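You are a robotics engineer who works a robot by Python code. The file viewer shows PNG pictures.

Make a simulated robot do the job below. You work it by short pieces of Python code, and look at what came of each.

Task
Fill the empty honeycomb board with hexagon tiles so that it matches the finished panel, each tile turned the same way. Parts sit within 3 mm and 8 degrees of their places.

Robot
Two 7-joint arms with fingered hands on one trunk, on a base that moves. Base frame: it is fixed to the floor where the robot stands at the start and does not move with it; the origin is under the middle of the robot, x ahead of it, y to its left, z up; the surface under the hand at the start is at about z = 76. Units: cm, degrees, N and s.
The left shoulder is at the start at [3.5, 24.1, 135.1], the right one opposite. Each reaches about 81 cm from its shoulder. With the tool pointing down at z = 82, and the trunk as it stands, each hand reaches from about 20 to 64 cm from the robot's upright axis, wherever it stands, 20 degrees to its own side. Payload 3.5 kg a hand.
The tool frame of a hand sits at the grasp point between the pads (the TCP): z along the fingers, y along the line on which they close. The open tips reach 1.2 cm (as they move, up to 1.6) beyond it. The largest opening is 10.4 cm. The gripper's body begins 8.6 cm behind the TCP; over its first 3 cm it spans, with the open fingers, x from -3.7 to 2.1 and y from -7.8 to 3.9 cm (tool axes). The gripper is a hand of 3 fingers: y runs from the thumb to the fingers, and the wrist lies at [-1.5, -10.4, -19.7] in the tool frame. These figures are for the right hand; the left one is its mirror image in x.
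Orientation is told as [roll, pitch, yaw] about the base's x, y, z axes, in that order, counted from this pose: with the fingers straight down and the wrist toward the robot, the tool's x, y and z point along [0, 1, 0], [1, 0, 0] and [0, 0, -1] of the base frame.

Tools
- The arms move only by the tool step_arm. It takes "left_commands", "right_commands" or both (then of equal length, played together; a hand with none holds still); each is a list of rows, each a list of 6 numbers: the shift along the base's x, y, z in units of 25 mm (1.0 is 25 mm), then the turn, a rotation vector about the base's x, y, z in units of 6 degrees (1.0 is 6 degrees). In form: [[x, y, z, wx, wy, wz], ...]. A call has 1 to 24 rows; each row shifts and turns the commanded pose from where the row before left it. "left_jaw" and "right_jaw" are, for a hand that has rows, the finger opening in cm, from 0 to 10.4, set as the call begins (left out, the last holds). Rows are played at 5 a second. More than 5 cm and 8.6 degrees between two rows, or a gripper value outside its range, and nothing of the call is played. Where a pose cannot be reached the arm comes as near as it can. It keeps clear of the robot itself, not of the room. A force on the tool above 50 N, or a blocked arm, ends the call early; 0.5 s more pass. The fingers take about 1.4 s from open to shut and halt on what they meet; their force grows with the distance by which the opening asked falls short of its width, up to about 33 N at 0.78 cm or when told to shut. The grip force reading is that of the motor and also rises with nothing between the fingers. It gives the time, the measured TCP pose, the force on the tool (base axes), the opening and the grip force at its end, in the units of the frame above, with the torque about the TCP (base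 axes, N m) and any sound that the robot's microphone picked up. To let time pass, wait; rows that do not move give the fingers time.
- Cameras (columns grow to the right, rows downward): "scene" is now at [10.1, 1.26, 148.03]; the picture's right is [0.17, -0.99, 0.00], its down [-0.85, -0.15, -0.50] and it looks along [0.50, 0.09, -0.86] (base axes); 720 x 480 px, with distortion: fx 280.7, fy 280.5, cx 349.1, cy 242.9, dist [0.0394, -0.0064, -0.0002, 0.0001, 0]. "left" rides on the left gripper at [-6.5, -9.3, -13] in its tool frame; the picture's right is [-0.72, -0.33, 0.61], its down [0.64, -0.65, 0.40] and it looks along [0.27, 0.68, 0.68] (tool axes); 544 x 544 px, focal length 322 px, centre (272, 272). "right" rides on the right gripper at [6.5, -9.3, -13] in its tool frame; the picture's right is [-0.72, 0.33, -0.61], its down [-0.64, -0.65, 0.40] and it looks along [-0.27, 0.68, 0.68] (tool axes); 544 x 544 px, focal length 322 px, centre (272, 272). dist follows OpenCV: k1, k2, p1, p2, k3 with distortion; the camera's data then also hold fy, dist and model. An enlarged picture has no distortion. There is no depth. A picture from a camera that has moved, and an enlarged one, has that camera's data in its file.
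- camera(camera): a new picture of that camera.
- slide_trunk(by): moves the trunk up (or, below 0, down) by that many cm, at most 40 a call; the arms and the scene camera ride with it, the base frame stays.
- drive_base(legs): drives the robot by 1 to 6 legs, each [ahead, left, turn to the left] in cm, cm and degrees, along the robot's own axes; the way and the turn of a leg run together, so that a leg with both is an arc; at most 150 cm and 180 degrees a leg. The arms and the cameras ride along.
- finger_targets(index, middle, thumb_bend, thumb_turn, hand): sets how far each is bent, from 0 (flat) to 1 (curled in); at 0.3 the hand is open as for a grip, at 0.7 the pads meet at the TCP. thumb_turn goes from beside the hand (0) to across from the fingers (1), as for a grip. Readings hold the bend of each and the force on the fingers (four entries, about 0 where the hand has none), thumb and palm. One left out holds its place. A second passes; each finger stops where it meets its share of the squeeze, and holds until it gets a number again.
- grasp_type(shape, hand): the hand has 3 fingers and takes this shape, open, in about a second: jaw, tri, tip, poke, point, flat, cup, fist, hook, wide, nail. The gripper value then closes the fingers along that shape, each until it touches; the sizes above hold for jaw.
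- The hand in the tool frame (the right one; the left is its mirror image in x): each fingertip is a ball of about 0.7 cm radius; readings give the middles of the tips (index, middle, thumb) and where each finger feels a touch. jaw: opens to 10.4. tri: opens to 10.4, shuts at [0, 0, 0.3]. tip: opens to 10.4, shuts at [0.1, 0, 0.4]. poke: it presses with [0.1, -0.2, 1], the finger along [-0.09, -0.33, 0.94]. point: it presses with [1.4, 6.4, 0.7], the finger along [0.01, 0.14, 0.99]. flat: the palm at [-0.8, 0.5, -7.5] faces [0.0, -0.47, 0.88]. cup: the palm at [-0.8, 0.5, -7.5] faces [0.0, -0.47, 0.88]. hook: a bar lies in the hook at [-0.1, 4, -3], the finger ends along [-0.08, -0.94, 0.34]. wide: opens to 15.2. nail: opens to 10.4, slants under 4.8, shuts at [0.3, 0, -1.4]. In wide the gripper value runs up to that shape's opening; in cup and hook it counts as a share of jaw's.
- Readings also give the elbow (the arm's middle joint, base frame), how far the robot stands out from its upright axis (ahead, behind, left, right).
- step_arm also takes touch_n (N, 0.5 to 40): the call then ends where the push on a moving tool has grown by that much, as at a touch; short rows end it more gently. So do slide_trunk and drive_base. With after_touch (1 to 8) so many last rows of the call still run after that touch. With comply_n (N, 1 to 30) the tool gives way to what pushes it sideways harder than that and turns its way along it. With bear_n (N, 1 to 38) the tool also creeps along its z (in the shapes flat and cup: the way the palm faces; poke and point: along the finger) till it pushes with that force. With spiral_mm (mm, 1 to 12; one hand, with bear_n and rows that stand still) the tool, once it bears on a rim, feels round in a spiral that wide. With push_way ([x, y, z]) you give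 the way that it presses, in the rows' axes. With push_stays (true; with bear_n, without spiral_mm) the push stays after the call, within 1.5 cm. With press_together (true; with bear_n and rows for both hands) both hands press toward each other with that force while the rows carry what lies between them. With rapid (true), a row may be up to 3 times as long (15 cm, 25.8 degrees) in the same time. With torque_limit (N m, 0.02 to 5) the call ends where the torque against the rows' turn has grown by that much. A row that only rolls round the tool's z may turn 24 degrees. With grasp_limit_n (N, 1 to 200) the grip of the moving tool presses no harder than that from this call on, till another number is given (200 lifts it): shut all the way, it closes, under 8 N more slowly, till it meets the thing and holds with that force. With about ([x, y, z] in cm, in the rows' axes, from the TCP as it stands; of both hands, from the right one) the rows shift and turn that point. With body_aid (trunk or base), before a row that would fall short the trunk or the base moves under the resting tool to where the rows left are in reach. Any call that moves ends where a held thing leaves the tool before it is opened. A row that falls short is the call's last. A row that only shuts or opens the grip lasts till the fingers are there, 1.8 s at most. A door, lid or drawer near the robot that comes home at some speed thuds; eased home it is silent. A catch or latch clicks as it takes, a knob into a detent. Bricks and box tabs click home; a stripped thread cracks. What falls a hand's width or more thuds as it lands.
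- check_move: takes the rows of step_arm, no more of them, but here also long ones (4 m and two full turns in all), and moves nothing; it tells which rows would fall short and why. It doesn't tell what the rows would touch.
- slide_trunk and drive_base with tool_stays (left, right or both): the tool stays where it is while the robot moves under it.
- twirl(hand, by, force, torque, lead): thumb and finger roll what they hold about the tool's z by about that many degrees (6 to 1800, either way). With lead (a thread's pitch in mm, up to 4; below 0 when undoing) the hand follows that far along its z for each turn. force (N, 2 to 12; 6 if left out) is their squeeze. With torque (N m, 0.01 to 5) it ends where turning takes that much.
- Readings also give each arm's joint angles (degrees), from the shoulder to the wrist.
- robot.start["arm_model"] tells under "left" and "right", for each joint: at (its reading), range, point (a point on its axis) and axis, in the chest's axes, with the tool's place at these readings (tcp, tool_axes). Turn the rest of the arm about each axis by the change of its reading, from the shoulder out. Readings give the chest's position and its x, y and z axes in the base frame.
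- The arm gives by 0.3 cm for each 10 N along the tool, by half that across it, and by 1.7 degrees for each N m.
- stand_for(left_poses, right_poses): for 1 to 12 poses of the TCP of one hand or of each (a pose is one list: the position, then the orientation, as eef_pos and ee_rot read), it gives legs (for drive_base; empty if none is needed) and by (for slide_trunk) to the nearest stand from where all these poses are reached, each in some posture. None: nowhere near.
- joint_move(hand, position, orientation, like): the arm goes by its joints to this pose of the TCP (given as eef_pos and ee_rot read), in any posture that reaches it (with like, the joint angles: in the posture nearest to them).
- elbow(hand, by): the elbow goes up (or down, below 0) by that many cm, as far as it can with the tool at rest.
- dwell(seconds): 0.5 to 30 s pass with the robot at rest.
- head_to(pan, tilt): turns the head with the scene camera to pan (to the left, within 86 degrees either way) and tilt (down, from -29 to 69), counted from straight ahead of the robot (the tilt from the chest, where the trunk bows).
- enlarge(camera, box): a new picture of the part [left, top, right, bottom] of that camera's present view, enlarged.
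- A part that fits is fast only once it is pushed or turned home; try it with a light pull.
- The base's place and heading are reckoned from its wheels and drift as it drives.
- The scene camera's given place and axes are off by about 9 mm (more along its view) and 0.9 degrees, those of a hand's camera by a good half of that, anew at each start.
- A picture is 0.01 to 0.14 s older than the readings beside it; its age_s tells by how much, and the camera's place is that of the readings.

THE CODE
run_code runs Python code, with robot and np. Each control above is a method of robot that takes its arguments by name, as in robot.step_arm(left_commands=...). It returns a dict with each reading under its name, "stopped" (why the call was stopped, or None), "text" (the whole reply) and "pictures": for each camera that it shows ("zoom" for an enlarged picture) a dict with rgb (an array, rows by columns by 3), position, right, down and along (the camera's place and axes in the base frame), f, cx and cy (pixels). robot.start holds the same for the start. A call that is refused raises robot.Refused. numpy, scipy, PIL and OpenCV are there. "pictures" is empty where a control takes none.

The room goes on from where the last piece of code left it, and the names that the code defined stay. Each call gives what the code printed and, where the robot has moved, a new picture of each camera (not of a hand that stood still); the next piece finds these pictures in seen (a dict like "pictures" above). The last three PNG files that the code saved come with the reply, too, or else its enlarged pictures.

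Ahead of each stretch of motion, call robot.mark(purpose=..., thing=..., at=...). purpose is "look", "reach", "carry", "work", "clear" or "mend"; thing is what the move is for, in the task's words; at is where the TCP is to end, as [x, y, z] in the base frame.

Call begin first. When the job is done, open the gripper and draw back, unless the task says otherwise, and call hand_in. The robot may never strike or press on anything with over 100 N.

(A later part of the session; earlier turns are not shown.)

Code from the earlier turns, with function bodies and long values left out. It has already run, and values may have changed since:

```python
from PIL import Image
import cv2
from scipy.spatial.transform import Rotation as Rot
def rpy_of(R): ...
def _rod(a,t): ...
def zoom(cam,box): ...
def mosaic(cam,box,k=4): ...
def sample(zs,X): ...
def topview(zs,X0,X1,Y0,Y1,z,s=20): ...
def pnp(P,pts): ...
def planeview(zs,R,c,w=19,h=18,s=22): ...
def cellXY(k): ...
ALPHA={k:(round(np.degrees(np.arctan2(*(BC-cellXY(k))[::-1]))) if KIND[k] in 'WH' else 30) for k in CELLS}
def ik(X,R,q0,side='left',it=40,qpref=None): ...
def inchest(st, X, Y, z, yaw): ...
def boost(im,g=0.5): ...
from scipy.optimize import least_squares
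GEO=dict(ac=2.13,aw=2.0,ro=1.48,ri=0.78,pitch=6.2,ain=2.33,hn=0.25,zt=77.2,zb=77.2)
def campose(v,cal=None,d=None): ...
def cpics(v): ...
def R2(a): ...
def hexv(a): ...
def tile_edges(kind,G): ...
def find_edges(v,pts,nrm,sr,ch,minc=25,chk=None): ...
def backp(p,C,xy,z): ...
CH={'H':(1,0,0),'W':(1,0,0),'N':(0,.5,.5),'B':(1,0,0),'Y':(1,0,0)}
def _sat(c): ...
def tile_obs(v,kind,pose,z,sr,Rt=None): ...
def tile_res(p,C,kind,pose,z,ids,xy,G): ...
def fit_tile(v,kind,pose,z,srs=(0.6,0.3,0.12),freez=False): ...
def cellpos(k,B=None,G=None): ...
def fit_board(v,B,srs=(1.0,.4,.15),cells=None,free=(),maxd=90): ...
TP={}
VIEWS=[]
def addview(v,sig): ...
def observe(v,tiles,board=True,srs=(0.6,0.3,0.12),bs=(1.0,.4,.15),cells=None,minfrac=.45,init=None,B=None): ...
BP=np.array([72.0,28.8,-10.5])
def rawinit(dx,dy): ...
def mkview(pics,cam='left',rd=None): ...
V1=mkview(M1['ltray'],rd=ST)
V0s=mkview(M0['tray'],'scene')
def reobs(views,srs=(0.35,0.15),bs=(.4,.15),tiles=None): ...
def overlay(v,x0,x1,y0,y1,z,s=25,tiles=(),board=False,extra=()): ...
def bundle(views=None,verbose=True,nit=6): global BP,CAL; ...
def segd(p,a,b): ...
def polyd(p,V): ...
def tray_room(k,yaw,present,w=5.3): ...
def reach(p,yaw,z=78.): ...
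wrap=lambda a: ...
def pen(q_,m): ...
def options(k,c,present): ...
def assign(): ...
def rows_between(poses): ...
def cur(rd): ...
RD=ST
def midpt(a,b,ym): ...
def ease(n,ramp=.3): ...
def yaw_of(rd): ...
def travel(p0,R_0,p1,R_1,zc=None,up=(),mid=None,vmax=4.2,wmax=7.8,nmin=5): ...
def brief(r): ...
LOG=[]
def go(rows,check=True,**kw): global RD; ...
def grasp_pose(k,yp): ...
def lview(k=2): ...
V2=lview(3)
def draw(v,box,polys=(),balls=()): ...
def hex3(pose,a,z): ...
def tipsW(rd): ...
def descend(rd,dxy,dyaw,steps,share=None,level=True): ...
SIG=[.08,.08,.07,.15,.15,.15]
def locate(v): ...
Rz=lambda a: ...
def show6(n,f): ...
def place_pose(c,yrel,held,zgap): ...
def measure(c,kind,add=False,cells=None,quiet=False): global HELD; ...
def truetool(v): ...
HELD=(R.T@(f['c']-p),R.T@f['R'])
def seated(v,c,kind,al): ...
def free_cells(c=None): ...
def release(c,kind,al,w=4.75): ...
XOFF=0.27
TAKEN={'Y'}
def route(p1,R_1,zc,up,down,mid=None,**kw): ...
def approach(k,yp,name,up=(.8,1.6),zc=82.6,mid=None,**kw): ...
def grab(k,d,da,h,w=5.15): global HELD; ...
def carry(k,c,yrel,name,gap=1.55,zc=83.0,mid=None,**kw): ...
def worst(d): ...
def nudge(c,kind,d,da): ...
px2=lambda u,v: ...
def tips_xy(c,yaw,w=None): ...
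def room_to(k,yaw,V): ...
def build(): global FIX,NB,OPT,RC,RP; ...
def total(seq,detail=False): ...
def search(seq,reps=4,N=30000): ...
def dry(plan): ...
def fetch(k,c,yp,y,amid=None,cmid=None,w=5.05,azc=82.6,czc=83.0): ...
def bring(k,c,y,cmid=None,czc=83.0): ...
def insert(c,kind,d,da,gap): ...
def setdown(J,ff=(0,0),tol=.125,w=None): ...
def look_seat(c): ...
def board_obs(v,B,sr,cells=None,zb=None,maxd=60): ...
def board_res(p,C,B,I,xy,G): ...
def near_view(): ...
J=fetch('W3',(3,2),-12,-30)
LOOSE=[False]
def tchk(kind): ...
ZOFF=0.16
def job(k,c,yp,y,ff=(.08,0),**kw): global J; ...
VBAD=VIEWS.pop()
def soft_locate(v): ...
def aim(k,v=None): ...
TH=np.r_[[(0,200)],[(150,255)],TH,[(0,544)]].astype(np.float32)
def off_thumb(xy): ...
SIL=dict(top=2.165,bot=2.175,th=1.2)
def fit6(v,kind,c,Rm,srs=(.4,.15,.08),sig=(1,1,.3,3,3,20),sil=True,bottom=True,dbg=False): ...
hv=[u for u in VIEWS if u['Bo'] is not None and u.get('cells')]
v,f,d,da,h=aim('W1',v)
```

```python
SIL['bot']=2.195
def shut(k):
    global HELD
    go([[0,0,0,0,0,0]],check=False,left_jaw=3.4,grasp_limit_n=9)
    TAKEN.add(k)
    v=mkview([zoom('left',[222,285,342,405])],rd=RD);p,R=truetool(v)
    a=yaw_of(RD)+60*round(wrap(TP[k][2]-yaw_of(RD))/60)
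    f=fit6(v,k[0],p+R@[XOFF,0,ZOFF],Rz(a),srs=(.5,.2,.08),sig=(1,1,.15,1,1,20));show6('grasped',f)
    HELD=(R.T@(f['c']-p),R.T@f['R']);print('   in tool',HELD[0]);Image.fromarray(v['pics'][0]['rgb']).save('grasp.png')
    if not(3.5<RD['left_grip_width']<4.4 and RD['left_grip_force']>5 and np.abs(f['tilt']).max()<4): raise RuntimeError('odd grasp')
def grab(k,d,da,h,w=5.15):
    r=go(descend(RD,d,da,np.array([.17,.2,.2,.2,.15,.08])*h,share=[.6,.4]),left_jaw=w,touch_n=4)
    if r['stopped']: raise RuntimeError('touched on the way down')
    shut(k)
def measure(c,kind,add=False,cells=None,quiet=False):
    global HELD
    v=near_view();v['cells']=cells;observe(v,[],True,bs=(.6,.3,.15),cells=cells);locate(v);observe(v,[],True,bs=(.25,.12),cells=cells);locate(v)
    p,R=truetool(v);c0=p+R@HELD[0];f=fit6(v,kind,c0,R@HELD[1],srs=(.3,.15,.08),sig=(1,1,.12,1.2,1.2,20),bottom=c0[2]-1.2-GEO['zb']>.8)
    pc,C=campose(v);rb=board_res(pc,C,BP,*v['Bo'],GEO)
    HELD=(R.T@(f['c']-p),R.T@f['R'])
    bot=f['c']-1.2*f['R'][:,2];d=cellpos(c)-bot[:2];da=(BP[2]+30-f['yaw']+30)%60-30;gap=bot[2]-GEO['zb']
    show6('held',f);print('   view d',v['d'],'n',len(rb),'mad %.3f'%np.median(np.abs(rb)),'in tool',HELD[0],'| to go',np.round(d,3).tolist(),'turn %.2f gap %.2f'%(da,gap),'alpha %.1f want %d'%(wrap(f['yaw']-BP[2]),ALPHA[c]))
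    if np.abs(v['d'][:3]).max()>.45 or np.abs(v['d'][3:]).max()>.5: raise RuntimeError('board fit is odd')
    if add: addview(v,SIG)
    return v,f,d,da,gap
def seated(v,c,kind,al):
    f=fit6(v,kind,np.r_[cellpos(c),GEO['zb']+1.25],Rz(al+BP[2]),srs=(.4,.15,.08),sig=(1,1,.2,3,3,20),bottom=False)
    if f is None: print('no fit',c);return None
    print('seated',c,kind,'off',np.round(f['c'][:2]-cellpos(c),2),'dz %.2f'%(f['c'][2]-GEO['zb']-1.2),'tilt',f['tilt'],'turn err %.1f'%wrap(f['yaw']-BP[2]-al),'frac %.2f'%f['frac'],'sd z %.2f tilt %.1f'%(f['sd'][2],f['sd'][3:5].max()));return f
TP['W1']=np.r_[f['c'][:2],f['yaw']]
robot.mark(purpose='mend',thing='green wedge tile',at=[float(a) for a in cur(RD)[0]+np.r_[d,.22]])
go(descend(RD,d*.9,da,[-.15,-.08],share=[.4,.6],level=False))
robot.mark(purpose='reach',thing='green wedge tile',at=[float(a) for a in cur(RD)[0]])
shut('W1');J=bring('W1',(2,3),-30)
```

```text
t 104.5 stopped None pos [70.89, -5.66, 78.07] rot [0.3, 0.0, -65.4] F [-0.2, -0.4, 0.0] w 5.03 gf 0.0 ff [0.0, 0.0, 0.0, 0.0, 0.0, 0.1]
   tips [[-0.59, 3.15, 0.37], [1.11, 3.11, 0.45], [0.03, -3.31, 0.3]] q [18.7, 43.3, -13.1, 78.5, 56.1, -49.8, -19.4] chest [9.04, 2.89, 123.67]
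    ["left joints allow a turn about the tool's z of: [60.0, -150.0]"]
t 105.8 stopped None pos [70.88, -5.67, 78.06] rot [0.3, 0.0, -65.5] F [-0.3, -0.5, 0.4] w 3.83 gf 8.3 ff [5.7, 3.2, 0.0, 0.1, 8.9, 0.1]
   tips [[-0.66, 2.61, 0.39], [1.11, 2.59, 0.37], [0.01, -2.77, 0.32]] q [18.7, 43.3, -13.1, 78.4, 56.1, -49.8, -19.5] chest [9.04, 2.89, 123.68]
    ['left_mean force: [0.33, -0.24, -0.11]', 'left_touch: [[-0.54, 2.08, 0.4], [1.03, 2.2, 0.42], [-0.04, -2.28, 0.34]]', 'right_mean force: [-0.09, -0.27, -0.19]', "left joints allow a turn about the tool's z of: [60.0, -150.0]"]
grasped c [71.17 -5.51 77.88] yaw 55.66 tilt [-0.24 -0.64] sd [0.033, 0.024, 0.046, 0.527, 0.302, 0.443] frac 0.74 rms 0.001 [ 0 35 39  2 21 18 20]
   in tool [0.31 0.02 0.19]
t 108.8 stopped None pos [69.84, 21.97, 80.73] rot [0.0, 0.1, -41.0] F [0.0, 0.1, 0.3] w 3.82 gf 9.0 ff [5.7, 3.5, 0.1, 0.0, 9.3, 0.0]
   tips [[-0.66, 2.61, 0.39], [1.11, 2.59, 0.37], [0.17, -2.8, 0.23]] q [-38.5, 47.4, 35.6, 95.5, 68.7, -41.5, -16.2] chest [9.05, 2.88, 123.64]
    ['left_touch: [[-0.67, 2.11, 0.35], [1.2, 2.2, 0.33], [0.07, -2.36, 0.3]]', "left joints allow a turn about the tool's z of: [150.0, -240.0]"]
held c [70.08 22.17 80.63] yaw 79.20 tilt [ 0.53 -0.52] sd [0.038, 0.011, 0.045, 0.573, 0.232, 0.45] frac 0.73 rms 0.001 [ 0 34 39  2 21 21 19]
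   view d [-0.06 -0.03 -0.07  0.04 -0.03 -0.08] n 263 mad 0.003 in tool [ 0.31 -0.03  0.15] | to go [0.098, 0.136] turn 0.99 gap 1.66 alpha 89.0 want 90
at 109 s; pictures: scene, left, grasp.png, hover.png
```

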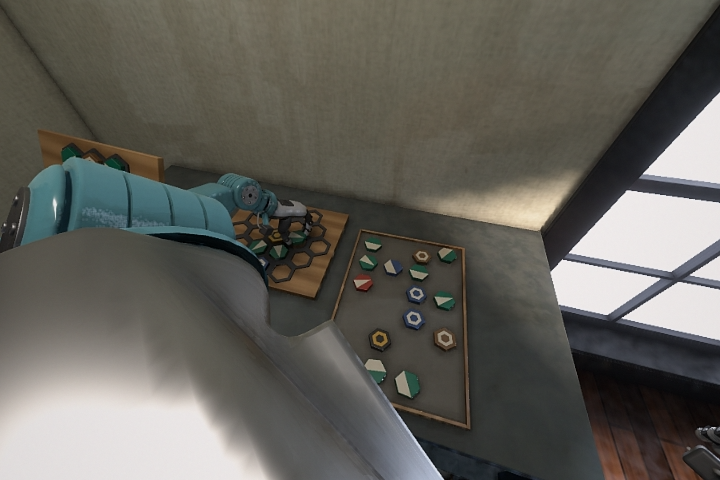

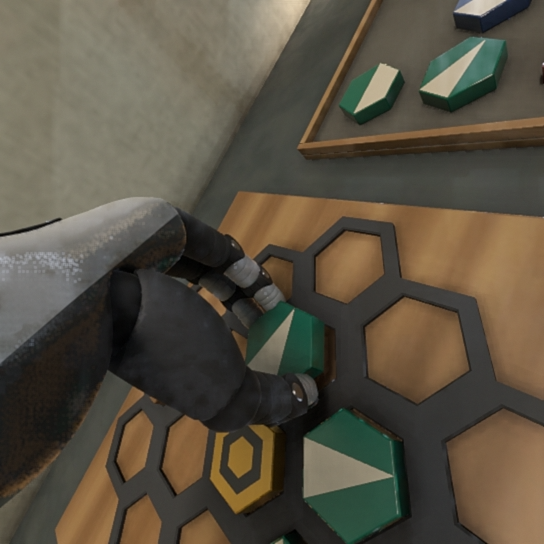

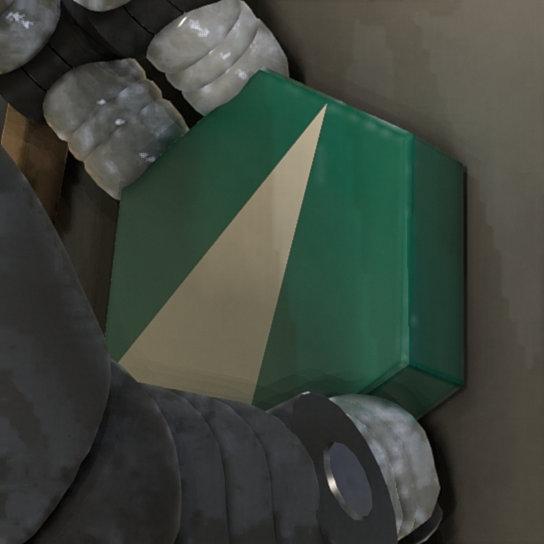

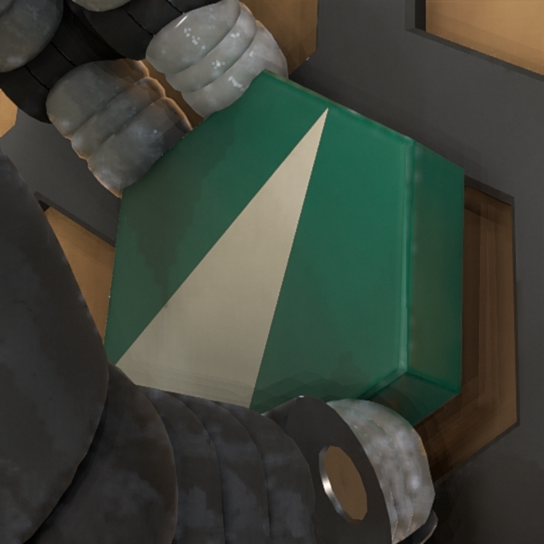

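```python
ZOFF=0.19
setdown(J,ff=(.07,0),tol=.09)
```

```text
t 111.1 stopped stopped in row 9 (left hand): the force on the tool changed by as much as was asked; the commanded pose now lies on the row's line, as far along as the tool got pos [70.05, 22.15, 79.32] rot [0.0, 0.1, -40.0] F [0.5, 1.5, 0.8] w 3.83 gf 8.8 ff [5.8, 2.8, 0.0, 0.0, 9.1, 0.1]
   tips [[-0.66, 2.61, 0.39], [1.11, 2.59, 0.37], [0.01, -2.83, 0.33]] q [-36.7, 47.0, 33.4, 93.0, 68.4, -40.0, -17.0] chest [9.05, 2.88, 123.64]
    ['left_touch: [[-0.58, 2.12, 0.4], [1.12, 2.16, 0.32], [0.04, -2.35, 0.38]]', "left joints allow a turn about the tool's z of: [150.0, -230.0]", "stopped in row 9 (left hand): the force on the tool changed by as much as was asked; the commanded pose now lies on the row's line, as far along as the tool got"]
held c [70.21 22.41 79.22] yaw 80.65 tilt [ 0.63 -0.25] sd [0.06, 0.012, 0.07, 0.585, 0.309, 0.462] frac 0.73 rms 0.001 [ 0 34 39 21 20]
   view d [-0.09  0.08  0.05  0.05  0.01  0.04] n 263 mad 0.003 in tool [ 0.28 -0.03  0.16] | to go [-0.032, -0.096] turn -0.46 gap 0.26 alpha 90.5 want 90
extra [-0.04  0.1 ] worst 0.100
t 112.1 stopped None pos [70.05, 22.15, 79.33] rot [0.0, 0.1, -40.0] F [-0.7, -0.1, 0.1] w 4.51 gf 0.1 ff [0.1, 0.2, 0.1, 0.0, 0.0, 0.0]
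   tips [[-0.6, 2.86, 0.35], [1.08, 2.95, 0.36], [0.07, -3.24, 0.3]] q [-36.7, 46.9, 33.4, 93.0, 68.4, -39.9, -17.0] chest [9.04, 2.88, 123.64]
    ['left_mean force: [-0.1, 0.0, 0.06]', 'right_mean force: [0.07, 0.16, -0.09]', "left joints allow a turn about the tool's z of: [150.0, -230.0]"]
seated (2, 3) W off [0.03 0.05] dz 0.06 tilt [ 0.24 -0.2 ] turn err 0.1 frac 0.73 sd z 0.08 tilt 0.6
at 112 s; pictures: scene, left, in.png, rel.png
```

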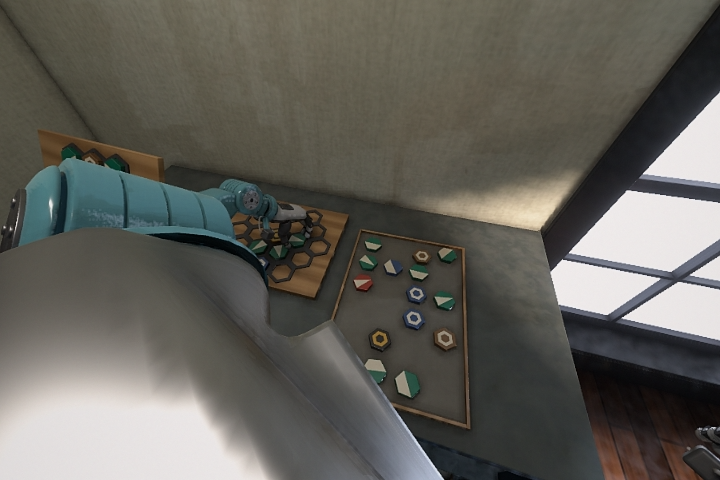

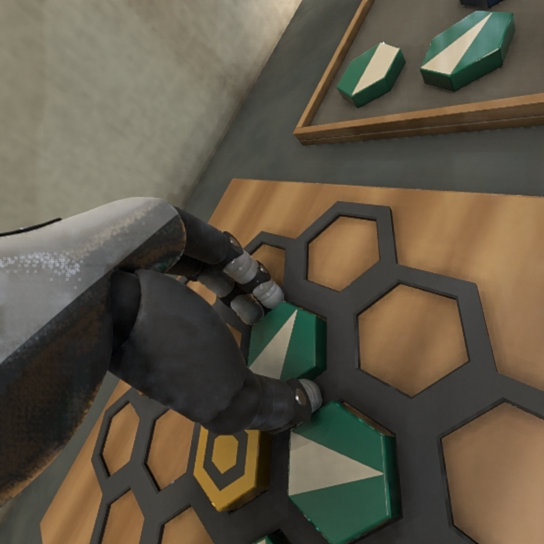

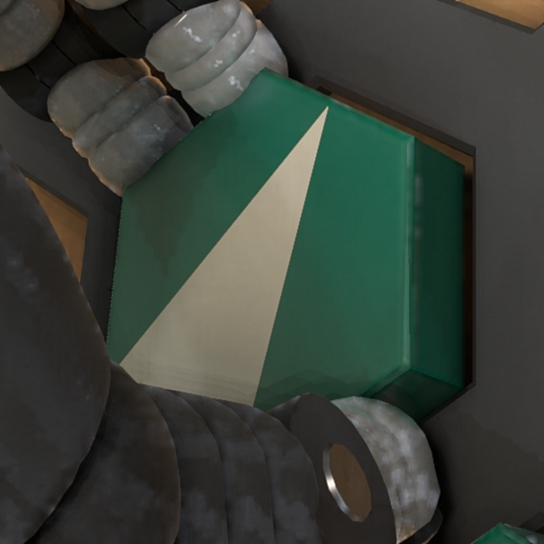

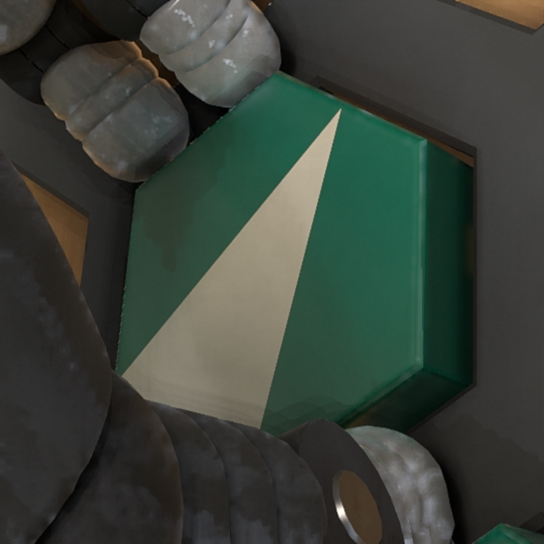

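```python
def job(k,c,yp,y,**kw):
    global J
    J=fetch(k,c,yp,y,**kw);f=J['f']
    if f['sd'][2]>.08 or f['frac']<.55 or np.abs(f['tilt']).max()>3 or HELD[0][2]>.48: print('CHECK HOVER');return False
    return setdown(J,ff=R2(yaw_of(RD))@[.09,0],tol=.09)
job('H5',(4,2),-60,-30)
```

```text
t 115.8 stopped None pos [37.84, -0.65, 80.37] rot [-0.1, -0.3, -60.3] F [0.2, -0.1, -0.1] w 4.52 gf 0.1 ff [0.0, 0.1, 0.0, 0.0, 0.0, 0.1]
   tips [[-0.6, 2.86, 0.35], [1.08, 2.95, 0.36], [0.0, -3.06, 0.37]] q [-35.7, 13.1, -9.2, 140.5, -0.1, -60.2, 6.0] chest [9.05, 2.88, 123.64]
    ["left joints allow a turn about the tool's z of: [300.0, -20.0]"]
H5 c [37.98 -0.71 77.98] yaw -0.45 tilt [ 0.02 -0.  ] sd [0.003, 0.004, 0.003, 0.03, 0.029, 0.113] frac 0.72 rms 0.007 [21 21  0 34  3 21]
   view d [-0.05 -0.    0.02  0.01  0.01 -0.02] moved {'W6': [0.13, -0.0, -0.02], 'H5': [0.13, 0.0, -0.09], 'H6': [0.12, 0.0, -0.05]} | to go [-0.06 -0.13] turn -0.31 down 2.24
t 117.5 stopped None pos [37.61, -0.91, 78.22] rot [-0.1, -0.1, -60.7] F [0.0, -0.3, -0.8] w 4.93 gf 0.0 ff [0.0, 0.1, 0.0, 0.0, 0.1, 0.0]
   tips [[-0.68, 3.21, 0.36], [1.07, 3.19, 0.4], [-0.02, -3.23, 0.29]] q [-35.3, 12.9, -9.9, 135.8, -0.4, -56.0, 5.7] chest [9.05, 2.88, 123.64]
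    ["left joints allow a turn about the tool's z of: [300.0, -20.0]"]
t 118.6 stopped None pos [37.59, -0.91, 78.2] rot [-0.1, -0.1, -60.7] F [0.2, 0.8, -0.2] w 3.97 gf 9.5 ff [5.1, 2.9, 0.0, 0.1, 8.0, 0.0]
   tips [[-0.57, 2.66, 0.4], [0.99, 2.68, 0.42], [-0.01, -2.74, 0.3]] q [-35.3, 12.9, -9.9, 135.8, -0.4, -55.9, 5.7] chest [9.05, 2.88, 123.64]
    ['left_mean force: [-0.1, -0.13, -0.08]', 'left_touch: [[-0.62, 2.27, 0.41], [1.11, 2.3, 0.36], [-0.01, -2.23, 0.3]]', 'right_mean force: [0.24, 0.11, -0.27]', "left joints allow a turn about the tool's z of: [300.0, -20.0]"]
grasped c [38.09 -0.67 77.81] yaw -0.28 tilt [ 0.06 -0.43] sd [0.039, 0.036, 0.049, 0.708, 0.246, 0.573] frac 0.73 rms 0.011 [20 19  0 38  0 21]
   in tool [0.44 0.08 0.24]
t 119.9 stopped None pos [40.17, 0.64, 82.15] rot [-0.2, -0.3, -59.4] F [-0.2, -1.2, -0.1] w 3.97 gf 8.7 ff [5.2, 2.9, 0.1, 0.1, 8.2, 0.1]
   tips [[-0.57, 2.66, 0.4], [0.99, 2.68, 0.42], [-0.01, -2.74, 0.3]] q [-35.6, 17.0, -3.7, 143.8, 6.4, -63.1, 6.7] chest [9.04, 2.87, 123.64]
    ['left_touch: [[-0.64, 2.19, 0.37], [1.1, 2.21, 0.43], [-0.02, -2.25, 0.37]]', 'left hand out of reach, approached as far as the arm can: row 5 (row 5: joint 4 at its end (1 is at the shoulder); short by 3.3 cm and 1.0 degrees)', "left joints allow a turn about the tool's z of: [300.0, 0.0]"]
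held c [40.58  0.83 81.98] yaw 0.90 tilt [ 0.61 -0.  ] sd [0.035, 0.031, 0.044, 0.697, 0.221, 0.564] frac 0.69 rms 0.012 [16 19  0 38  1 21]
   view d [-0.08  0.05  0.01 -0.03 -0.15  0.02] n 55 mad 0.011 in tool [0.41 0.01 0.17] | to go [19.036, 23.322] turn 19.29 gap 3.01 alpha 10.7 want 30
Traceback (most recent call last):
  File "code60", line 7, in <module>
    job('H5',(4,2),-60,-30)
    ~~~^^^^^^^^^^^^^^^^^^^^
  File "code60", line 6, in job
    return setdown(J,ff=R2(yaw_of(RD))@[.09,0],tol=.09)
  File "code45", line 5, in setdown
    if np.linalg.norm(J['d'])>.9 or abs(J['da'])>4 or not 1.2<J['gap']<2.2: raise RuntimeError('hover is odd')
                                                                            ^^^^^^^^^^^^^^^^^^^^^^^^^^^^^^^^^^
RuntimeError: hover is odd
at 120 s; pictures: scene, left, grasp.png, hover.png
```

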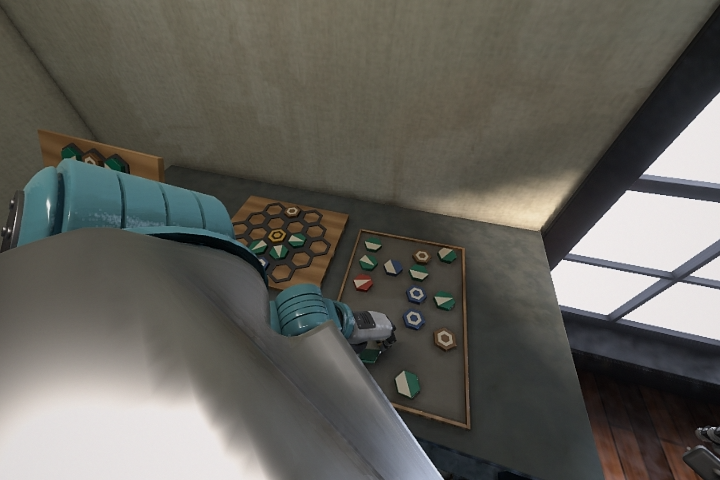

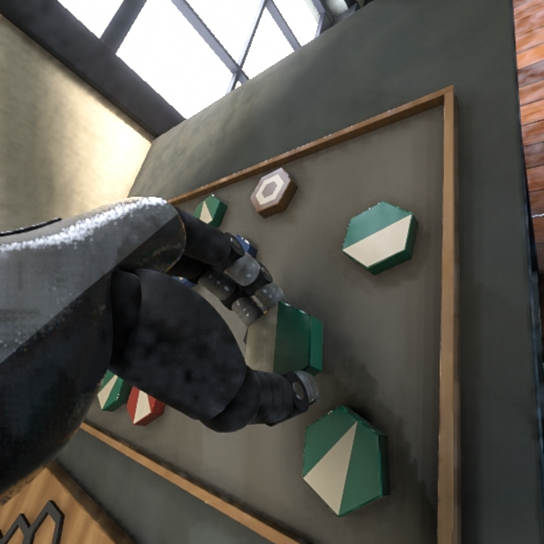

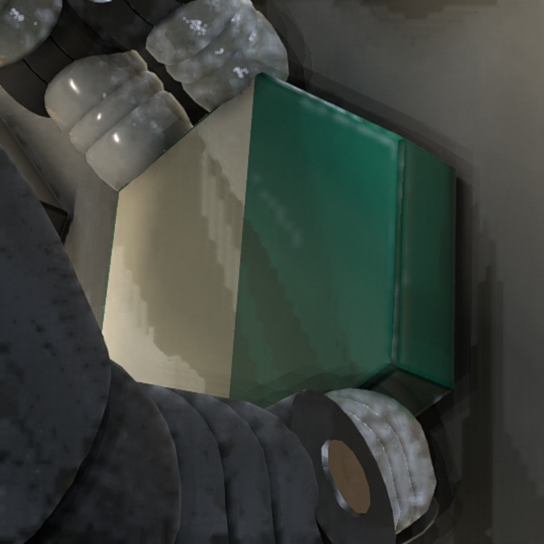

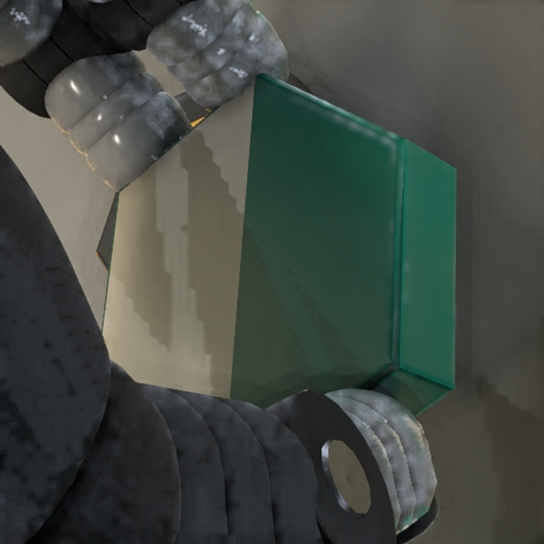

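```python
VIEWS.pop()
def shoulder():
    return np.array(RD['chest position'])+np.array(RD['chest axes']).T@np.array([2,24.05,0])
WR=np.array([1.5,-10.4,-19.7])
def wdist(p,R): return np.linalg.norm(p+R@WR-shoulder())
print([(round(float(wdist(*cur(l))),1),l['left_joint angles'][3]) for l in LOG if l['left_joint angles'][3]>128])
def play(p,R,rows):
    out=[]
    for r_ in rows:
        p=p+np.array(r_[:3])*2.5;R=Rot.from_rotvec(np.radians(np.array(r_[3:])*6)).as_matrix()@R;out.append((p,R))
    return out
_route=route
def route(p1,R_1,zc,up,down,mid=None,**kw):
    p0,R_0=cur(RD)
    if mid is not None: return _route(p1,R_1,zc,up,down,mid,**kw)
    m=(p0[:2]+np.array(p1)[:2])/2;u=m-shoulder()[:2];u/=np.linalg.norm(u)
    lim=min(28.5,wdist(p0+[0,0,sum(up)],R_0)-.1,wdist(np.array(p1)+[0,0,sum(down)],R_1)-.1);best=None
    for z in (zc,zc-1.):
        for off in np.arange(0,10.1,1.):
            try: rows=_route(p1,R_1,z,up,down,m+u*off,**kw)
            except AssertionError: continue
            dm=min(wdist(*q_) for q_ in play(p0,R_0,rows))
            if dm>=lim: print('   path bow',off,'zc',z,'min wrist dist %.1f'%dm,'rows',len(rows));return rows
            if best is None or dm>best[0]: best=(dm,rows,off,z)
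    print('   best path',best[0],best[2:],lim);return best[1]
print(wdist(*cur(RD)))
t=robot.check_move(left_commands=[[1,0,0,0,0,0]]);print(t['text'],tipsW(RD)+[2.5,0,0])
pt,Rn,al=place_pose((4,2),-30,HELD,1.55);rows=route(pt,Rn,82.2,(),(.6,.3));print([round(float(wdist(*q_)),1) for q_ in play(*cur(RD),rows)],al)
print(robot.check_move(left_commands=rows)['text'])
```

```text
[(30.3, 129.8), (28.5, 133.6), (30.4, 129.3), (30.5, 129.3), (26.3, 138.5), (28.5, 133.8), (28.5, 133.8), (25.3, 140.5), (27.3, 135.8), (27.3, 135.8), (23.9, 143.8)]
23.858056676768932
every row is in reach
left fingertips at the last pose, as now bent (base frame): [[43.5, -1.7, 81.7], [45.0, -0.8, 81.7], [41.3, 3.3, 81.8]] [[43.53 -1.94 81.77]
 [44.89 -1.17 81.74]
 [41.27  2.99 81.84]]
   path bow 0.0 zc 82.2 min wrist dist 23.8 rows 12
[23.8, 23.9, 24.4, 25.4, 26.9, 28.8, 31.0, 33.3, 35.0, 35.6, 36.0, 36.1] 30.0
every row is in reach
left fingertips at the last pose, as now bent (base frame): [[61.0, 22.0, 80.2], [62.1, 23.3, 80.2], [57.2, 25.9, 80.4]]
at 120 s; pictures: scene
```

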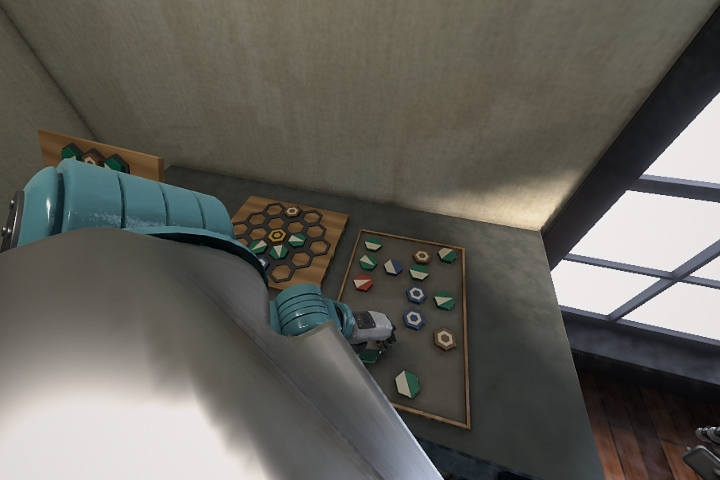

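```python
pt=pt+[0,-.25,0]
m=(cur(RD)[0][:2]+pt[:2])/2;u=m-shoulder()[:2];u/=np.linalg.norm(u)
rows=route(pt,Rn,82.0,(),(.6,.3),m+3*u);print([round(float(wdist(*q_)),1) for q_ in play(*cur(RD),rows)])
robot.mark(purpose='carry',thing='green half tile to row 5, cell 3',at=[float(pt[0]),float(pt[1]),79.4])
go(rows)
v,f,d,da,gap=measure((4,2),'H',True,free_cells());J=dict(k='H5',c=(4,2),al=al,v=v,f=f,d=d,da=da,gap=gap)
draw(v,[222,285,342,405],[(np.c_[tile_edges('H',GEO)[:,0],np.zeros(4)]@f['R'].T+f['c'],(255,0,0))]+[(np.c_[hexv(2.18),np.full(6,-dz)]@f['R'].T+f['c'],(255,0,255)) for dz in (0.03,1.2)]).resize((900,900)).save('a.png')
```

```text
[24.0, 24.4, 25.3, 26.5, 28.0, 29.5, 31.1, 32.8, 34.2, 35.1, 35.5, 35.9, 36.0]
t 122.8 stopped None pos [59.48, 23.98, 80.79] rot [0.2, 0.3, -40.0] F [-0.3, -0.2, -0.4] w 3.99 gf 9.4 ff [5.1, 2.9, 0.0, 0.0, 7.9, 0.0]
   tips [[-0.57, 2.66, 0.4], [0.99, 2.68, 0.42], [-0.01, -2.74, 0.3]] q [-49.9, 28.2, 43.0, 115.1, 59.5, -44.1, -15.7] chest [9.11, 2.94, 123.43]
    ['left_touch: [[-0.59, 2.07, 0.36], [1.12, 2.17, 0.4], [0.02, -2.23, 0.3]]', "left joints allow a turn about the tool's z of: [190.0, -90.0]"]
held c [59.64 24.21 80.41] yaw 20.74 tilt [ 0.74 -1.14] sd [0.041, 0.023, 0.044, 0.695, 0.281, 0.571] frac 0.73 rms 0.012 [20 19  0 38  1 21]
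   view d [-0.   -0.05  0.09  0.04 -0.07 -0.05] n 255 mad 0.007 in tool [0.4  0.01 0.19] | to go [-0.028, -0.086] turn -0.54 gap 1.44 alpha 30.5 want 30
at 123 s; pictures: scene, left, a.png
```

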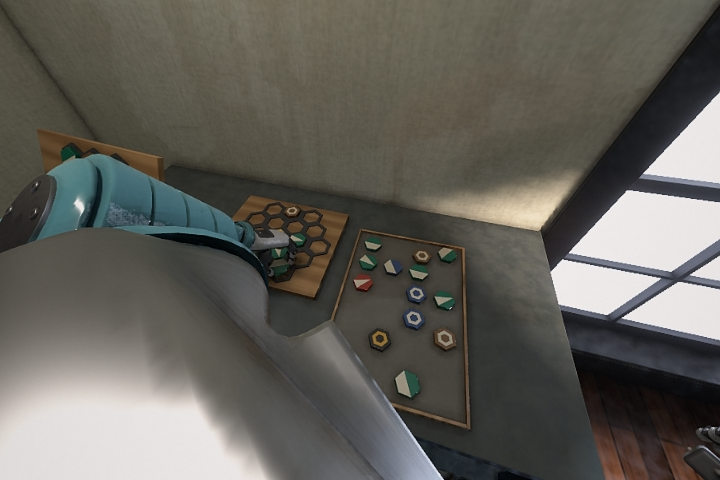

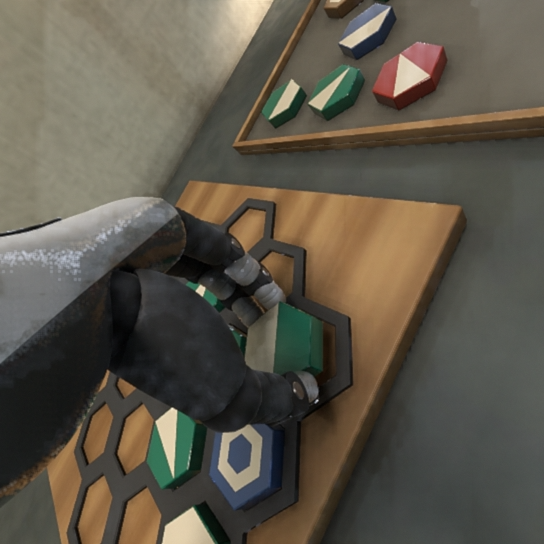

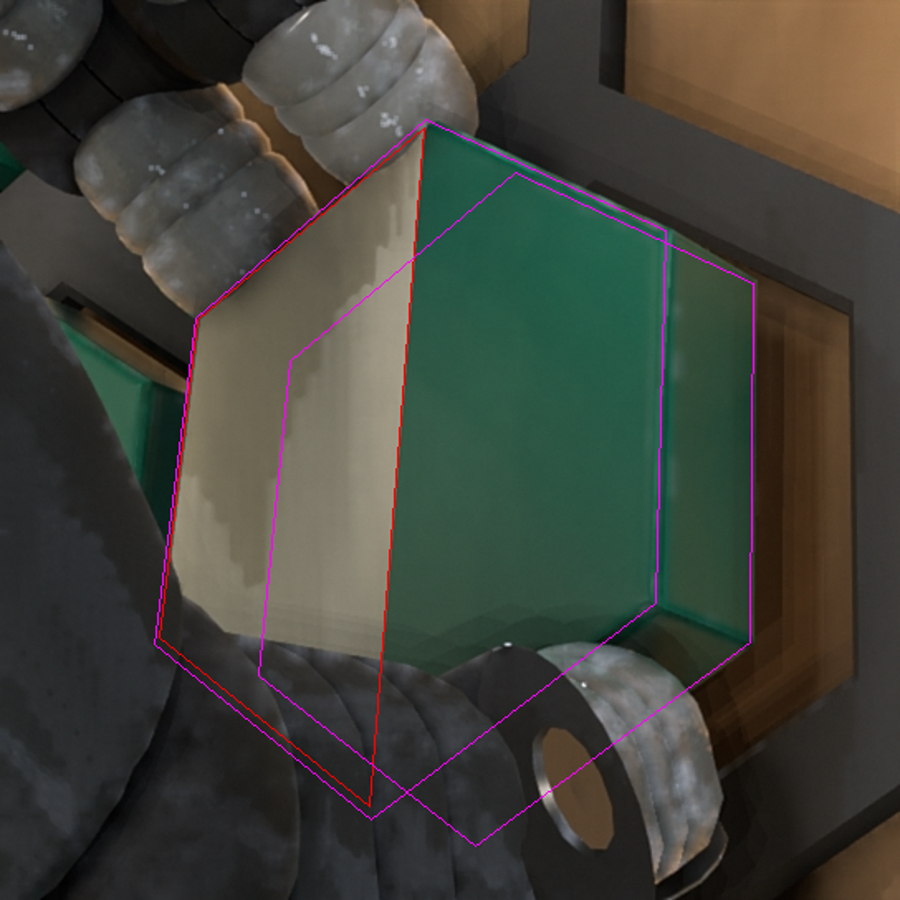

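```python
setdown(J,ff=R2(yaw_of(RD))@[.09,0],tol=.09)
```

```text
t 125.3 stopped stopped in row 10 (left hand): the force on the tool changed by as much as was asked; the commanded pose now lies on the row's line, as far along as the tool got pos [59.4, 23.9, 79.39] rot [-0.1, 0.0, -40.4] F [-0.2, 0.9, 0.0] w 3.99 gf 9.0 ff [5.0, 2.8, 0.0, 0.0, 8.1, 0.2]
   tips [[-0.57, 2.66, 0.4], [0.99, 2.68, 0.42], [0.01, -2.78, 0.32]] q [-49.0, 28.2, 41.2, 112.8, 60.4, -42.1, -17.9] chest [9.09, 2.94, 123.43]
    ['left_touch: [[-0.61, 2.15, 0.46], [1.1, 2.2, 0.43], [0.07, -2.17, 0.25]]', "left joints allow a turn about the tool's z of: [190.0, -70.0]", "stopped in row 10 (left hand): the force on the tool changed by as much as was asked; the commanded pose now lies on the row's line, as far along as the tool got"]
held c [59.61 24.08 79.2 ] yaw 20.61 tilt [ 1.02 -0.09] sd [0.087, 0.034, 0.092, 0.871, 0.337, 0.68] frac 0.74 rms 0.011 [21 19  0 38]
   view d [-0.11 -0.02 -0.03 -0.09  0.    0.02] n 221 mad 0.006 in tool [0.4  0.   0.18] | to go [0.014, 0.069] turn -0.42 gap 0.23 alpha 30.4 want 30
extra [-0.08 -0.01] worst 0.070
t 126.3 stopped None pos [59.39, 23.89, 79.38] rot [-0.1, 0.0, -40.4] F [-0.1, -0.6, 0.8] w 4.61 gf 0.1 ff [0.0, 0.4, 0.0, 0.0, 0.0, 0.0]
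   tips [[-0.64, 3.03, 0.39], [1.06, 3.11, 0.42], [0.04, -3.15, 0.35]] q [-49.0, 28.2, 41.2, 112.8, 60.4, -42.1, -17.8] chest [9.1, 2.94, 123.43]
    ['left_mean force: [0.34, 0.46, 0.44]', 'left_touch: [-, [0.72, 3.01, 1.21], -]', 'right_mean force: [0.06, 0.09, -0.05]', "left joints allow a turn about the tool's z of: [190.0, -70.0]"]
seated (4, 2) H off [-0.05 -0.04] dz 0.12 tilt [0.22 0.24] turn err -0.1 frac 0.71 sd z 0.15 tilt 1.4
at 126 s; pictures: scene, left, in.png, rel.png
```

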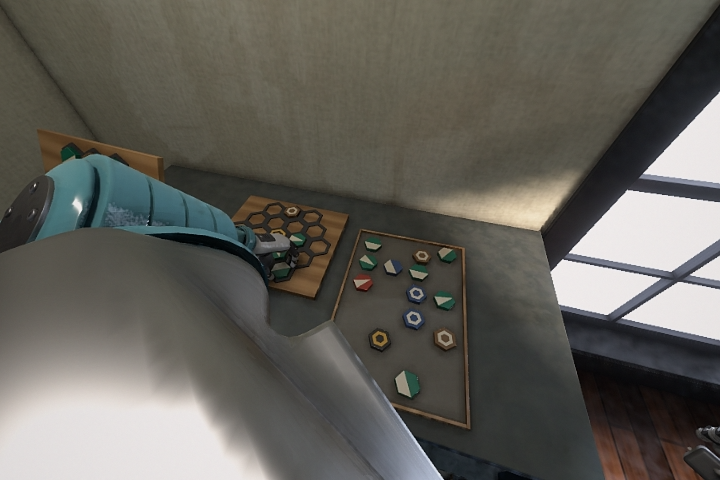

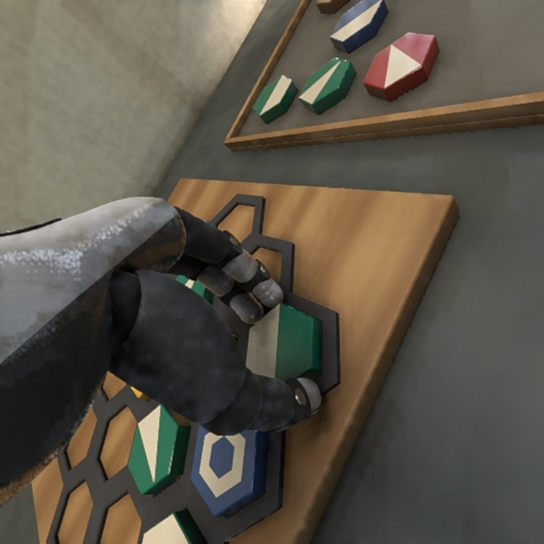

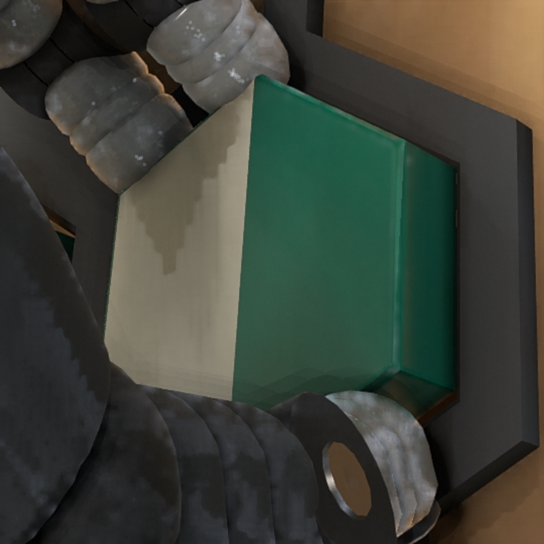

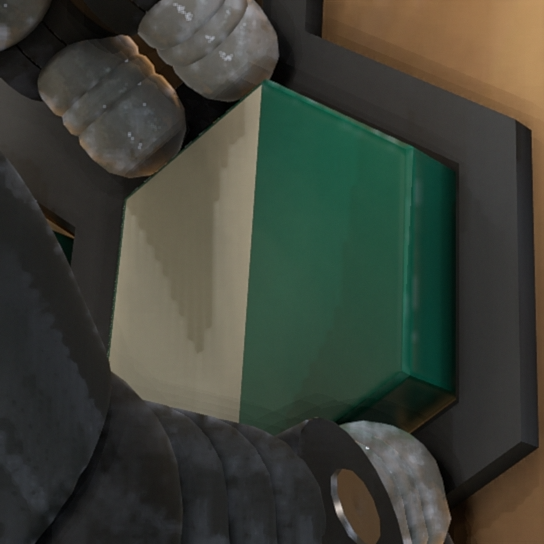

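```python
job('H6',(0,2),-76,-30)
```

```text
path bow 8.0 zc 81.6 min wrist dist 27.2 rows 18
t 130.3 stopped None pos [36.01, -7.43, 80.45] rot [0.1, 0.0, -75.9] F [1.0, -0.6, 0.7] w 4.64 gf 0.0 ff [0.0, 0.1, 0.0, 0.0, 0.0, 0.1]
   tips [[-0.55, 3.05, 0.38], [1.06, 3.11, 0.42], [0.04, -3.15, 0.35]] q [-19.2, 17.6, -20.2, 134.7, 5.8, -67.7, 0.9] chest [9.1, 2.95, 123.46]
    ["left joints allow a turn about the tool's z of: [290.0, -20.0]"]
H6 c [36.21 -7.33 77.98] yaw 104.40 tilt [ 0.   -0.01] sd [0.003, 0.002, 0.003, 0.03, 0.03, 0.09] frac 0.69 rms 0.003 [ 0  9 21 43 12 21  7 21]
   view d [0.   0.01 0.01 0.01 0.02 0.02] moved {} | to go [-0.08  0.03] turn 0.29 down 2.28
t 131.8 stopped None pos [35.68, -7.38, 78.09] rot [0.1, 0.0, -75.3] F [-0.4, 0.1, 0.4] w 4.98 gf 0.1 ff [0.1, 0.0, 0.1, 0.0, 0.0, 0.1]
   tips [[-0.54, 3.28, 0.44], [1.15, 3.21, 0.36], [-0.06, -3.23, 0.32]] q [-20.3, 17.0, -20.7, 130.5, 4.4, -62.9, 1.0] chest [9.1, 2.95, 123.46]
    ["left joints allow a turn about the tool's z of: [280.0, -20.0]"]
t 132.9 stopped None pos [35.71, -7.39, 78.11] rot [0.1, 0.0, -75.3] F [0.3, -0.3, 0.1] w 4.0 gf 8.6 ff [4.6, 2.4, 0.0, 0.0, 7.2, 0.0]
   tips [[-0.57, 2.68, 0.46], [1.11, 2.67, 0.38], [-0.03, -2.78, 0.33]] q [-20.2, 17.0, -20.7, 130.5, 4.4, -62.9, 1.0] chest [9.1, 2.95, 123.46]
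    ['left_mean force: [0.18, 0.04, -0.24]', 'left_touch: [[-0.54, 2.15, 0.36], [1.06, 2.19, 0.44], [0.04, -2.17, 0.27]]', 'right_mean force: [-0.1, -0.4, -0.02]', "left joints allow a turn about the tool's z of: [280.0, -20.0]"]
grasped c [36.34 -7.27 77.81] yaw 105.16 tilt [ 0.11 -0.18] sd [0.03, 0.027, 0.049, 0.387, 0.269, 0.222] frac 0.61 rms 0.001 [ 0  1 21 43  1 21 18 18]
   in tool [0.5  0.06 0.27]
   best path 27.383539342799814 (np.float64(9.0), 82.0) 27.69250749367334
t 138.0 stopped None pos [80.26, 20.17, 80.73] rot [0.1, 0.4, -40.2] F [-0.4, 0.2, -0.4] w 3.93 gf 9.0 ff [4.7, 2.9, 0.0, 0.1, 7.8, 0.0]
   tips [[-0.57, 2.68, 0.46], [1.11, 2.67, 0.38], [-0.03, -2.78, 0.33]] q [-4.3, 49.5, 27.0, 68.0, 66.9, -53.1, -31.7] chest [9.1, 2.95, 123.46]
    ['left_touch: [[-0.62, 2.19, 0.39], [1.13, 2.21, 0.44], [0.03, -2.18, 0.3]]', "left joints allow a turn about the tool's z of: [40.0, -140.0]"]
held c [80.58 20.61 80.5 ] yaw 140.28 tilt [ 0.45 -0.91] sd [0.041, 0.007, 0.05, 0.448, 0.26, 0.252] frac 0.60 rms 0.001 [ 0  0 21 43  0 21 20 18]
   view d [-0.14  0.14  0.07  0.02 -0.01  0.  ] n 124 mad 0.002 in tool [0.52 0.03 0.3 ] | to go [0.165, -0.133] turn -0.09 gap 1.53 alpha 150.1 want 150
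t 140.8 stopped stopped in row 11 (left hand): the force on the tool changed by as much as was asked; the commanded pose now lies on the row's line, as far along as the tool got pos [80.52, 20.02, 79.59] rot [0.1, 0.3, -40.3] F [-0.7, 0.4, 0.6] w 3.93 gf 8.4 ff [5.0, 3.1, 0.0, 0.0, 8.8, 0.0]
   tips [[-0.51, 2.59, 0.36], [1.11, 2.67, 0.38], [-0.03, -2.78, 0.33]] q [-1.4, 48.9, 25.0, 64.1, 67.2, -51.7, -34.4] chest [9.09, 2.95, 123.46]
    ['left_touch: [[-0.58, 2.2, 0.37], [1.15, 2.24, 0.49], [0.07, -2.24, 0.37]]', "left joints allow a turn about the tool's z of: [30.0, -140.0]", "stopped in row 11 (left hand): the force on the tool changed by as much as was asked; the commanded pose now lies on the row's line, as far along as the tool got"]
held c [80.96 20.46 79.19] yaw 140.43 tilt [ 0.05 -0.88] sd [0.055, 0.007, 0.067, 0.467, 0.345, 0.287] frac 0.60 rms 0.001 [ 0  0 21 43 21 18]
   view d [-0.1   0.02  0.02  0.03  0.01  0.01] n 108 mad 0.002 in tool [0.53 0.03 0.31] | to go [-0.227, 0.011] turn -0.24 gap 0.22 alpha 150.2 want 150
extra [0.16 0.05] worst 0.209
t 141.7 stopped None pos [80.54, 20.02, 79.57] rot [0.1, 0.4, -40.3] F [-0.8, 0.0, 1.0] w 4.59 gf 0.1 ff [0.0, 0.0, 0.1, 0.0, 0.0, 0.1]
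   tips [[-0.57, 2.95, 0.46], [1.08, 3.08, 0.35], [0.05, -3.21, 0.36]] q [-1.4, 48.9, 24.9, 64.1, 67.1, -51.7, -34.4] chest [9.1, 2.95, 123.46]
    ['left_mean force: [-0.48, 0.0, 0.31]', 'right_mean force: [-0.26, 0.32, -0.3]', "left joints allow a turn about the tool's z of: [30.0, -140.0]"]
seated (0, 2) H off [ 0.1  -0.02] dz 0.04 tilt [ 0.14 -0.17] turn err -0.2 frac 0.60 sd z 0.08 tilt 0.4
at 142 s; pictures: scene, left, hover.png, in.png, rel.png
```

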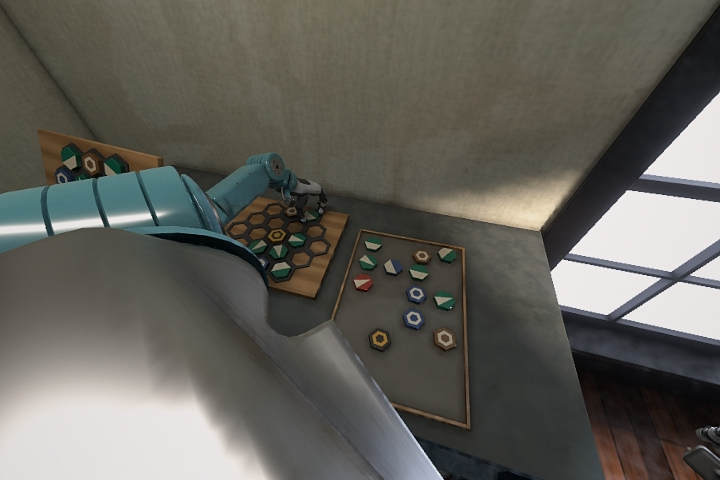

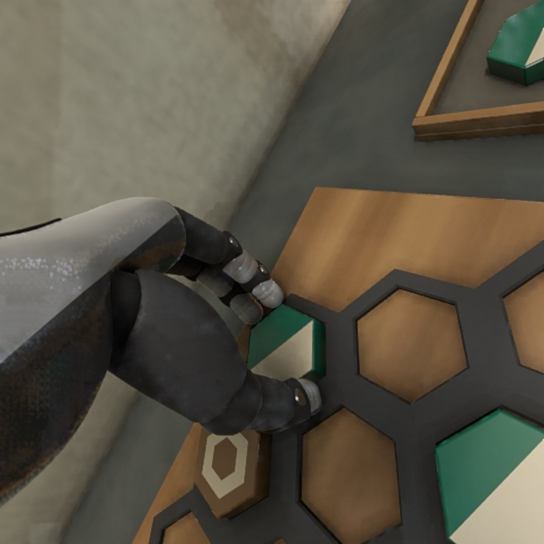

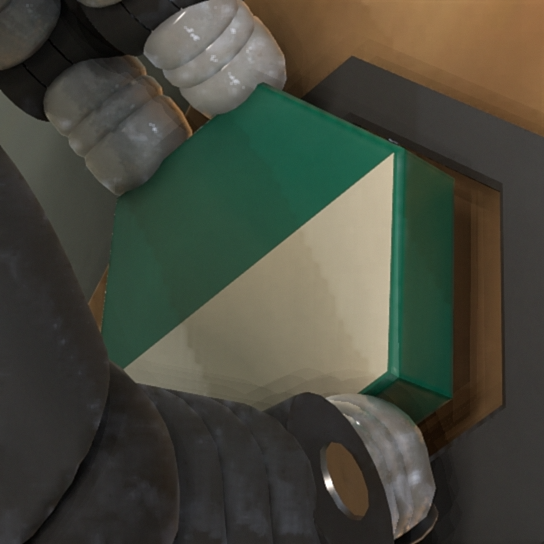

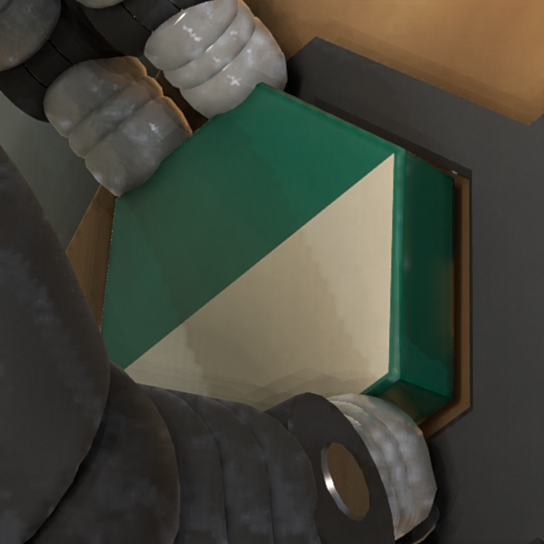

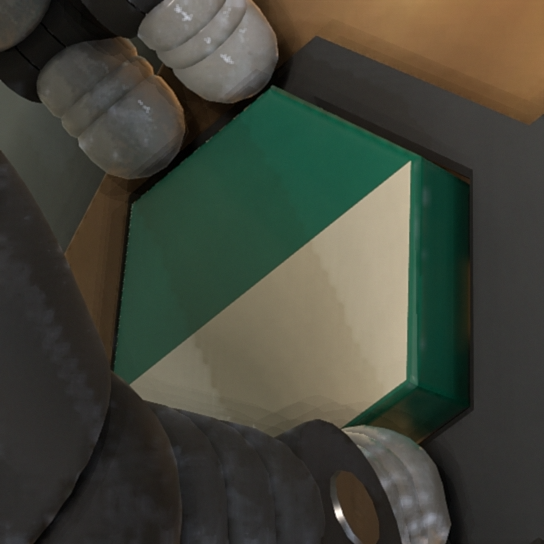

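```python
def rimprof(v,X,n,zs):
    return None
a=np.array([60.,-21.7]);ims=[]
for u in (V1,V2,V0s):
    ims.append(np.array(overlay(u,50,74,-26,-12,78.0,30,['W4','H2'])))
Image.fromarray(np.concatenate(ims,1)).save('a.png')
print(TP['W4'],TP['H2'],V1['pos'],V2['pos'])
```

```text
[ 55.87 -16.83 106.71] [ 70.36 -19.23  46.27] [ 32.3   -9.87 109.67] [40.44 -6.52 94.14]
at 142 s; pictures: a.png
```

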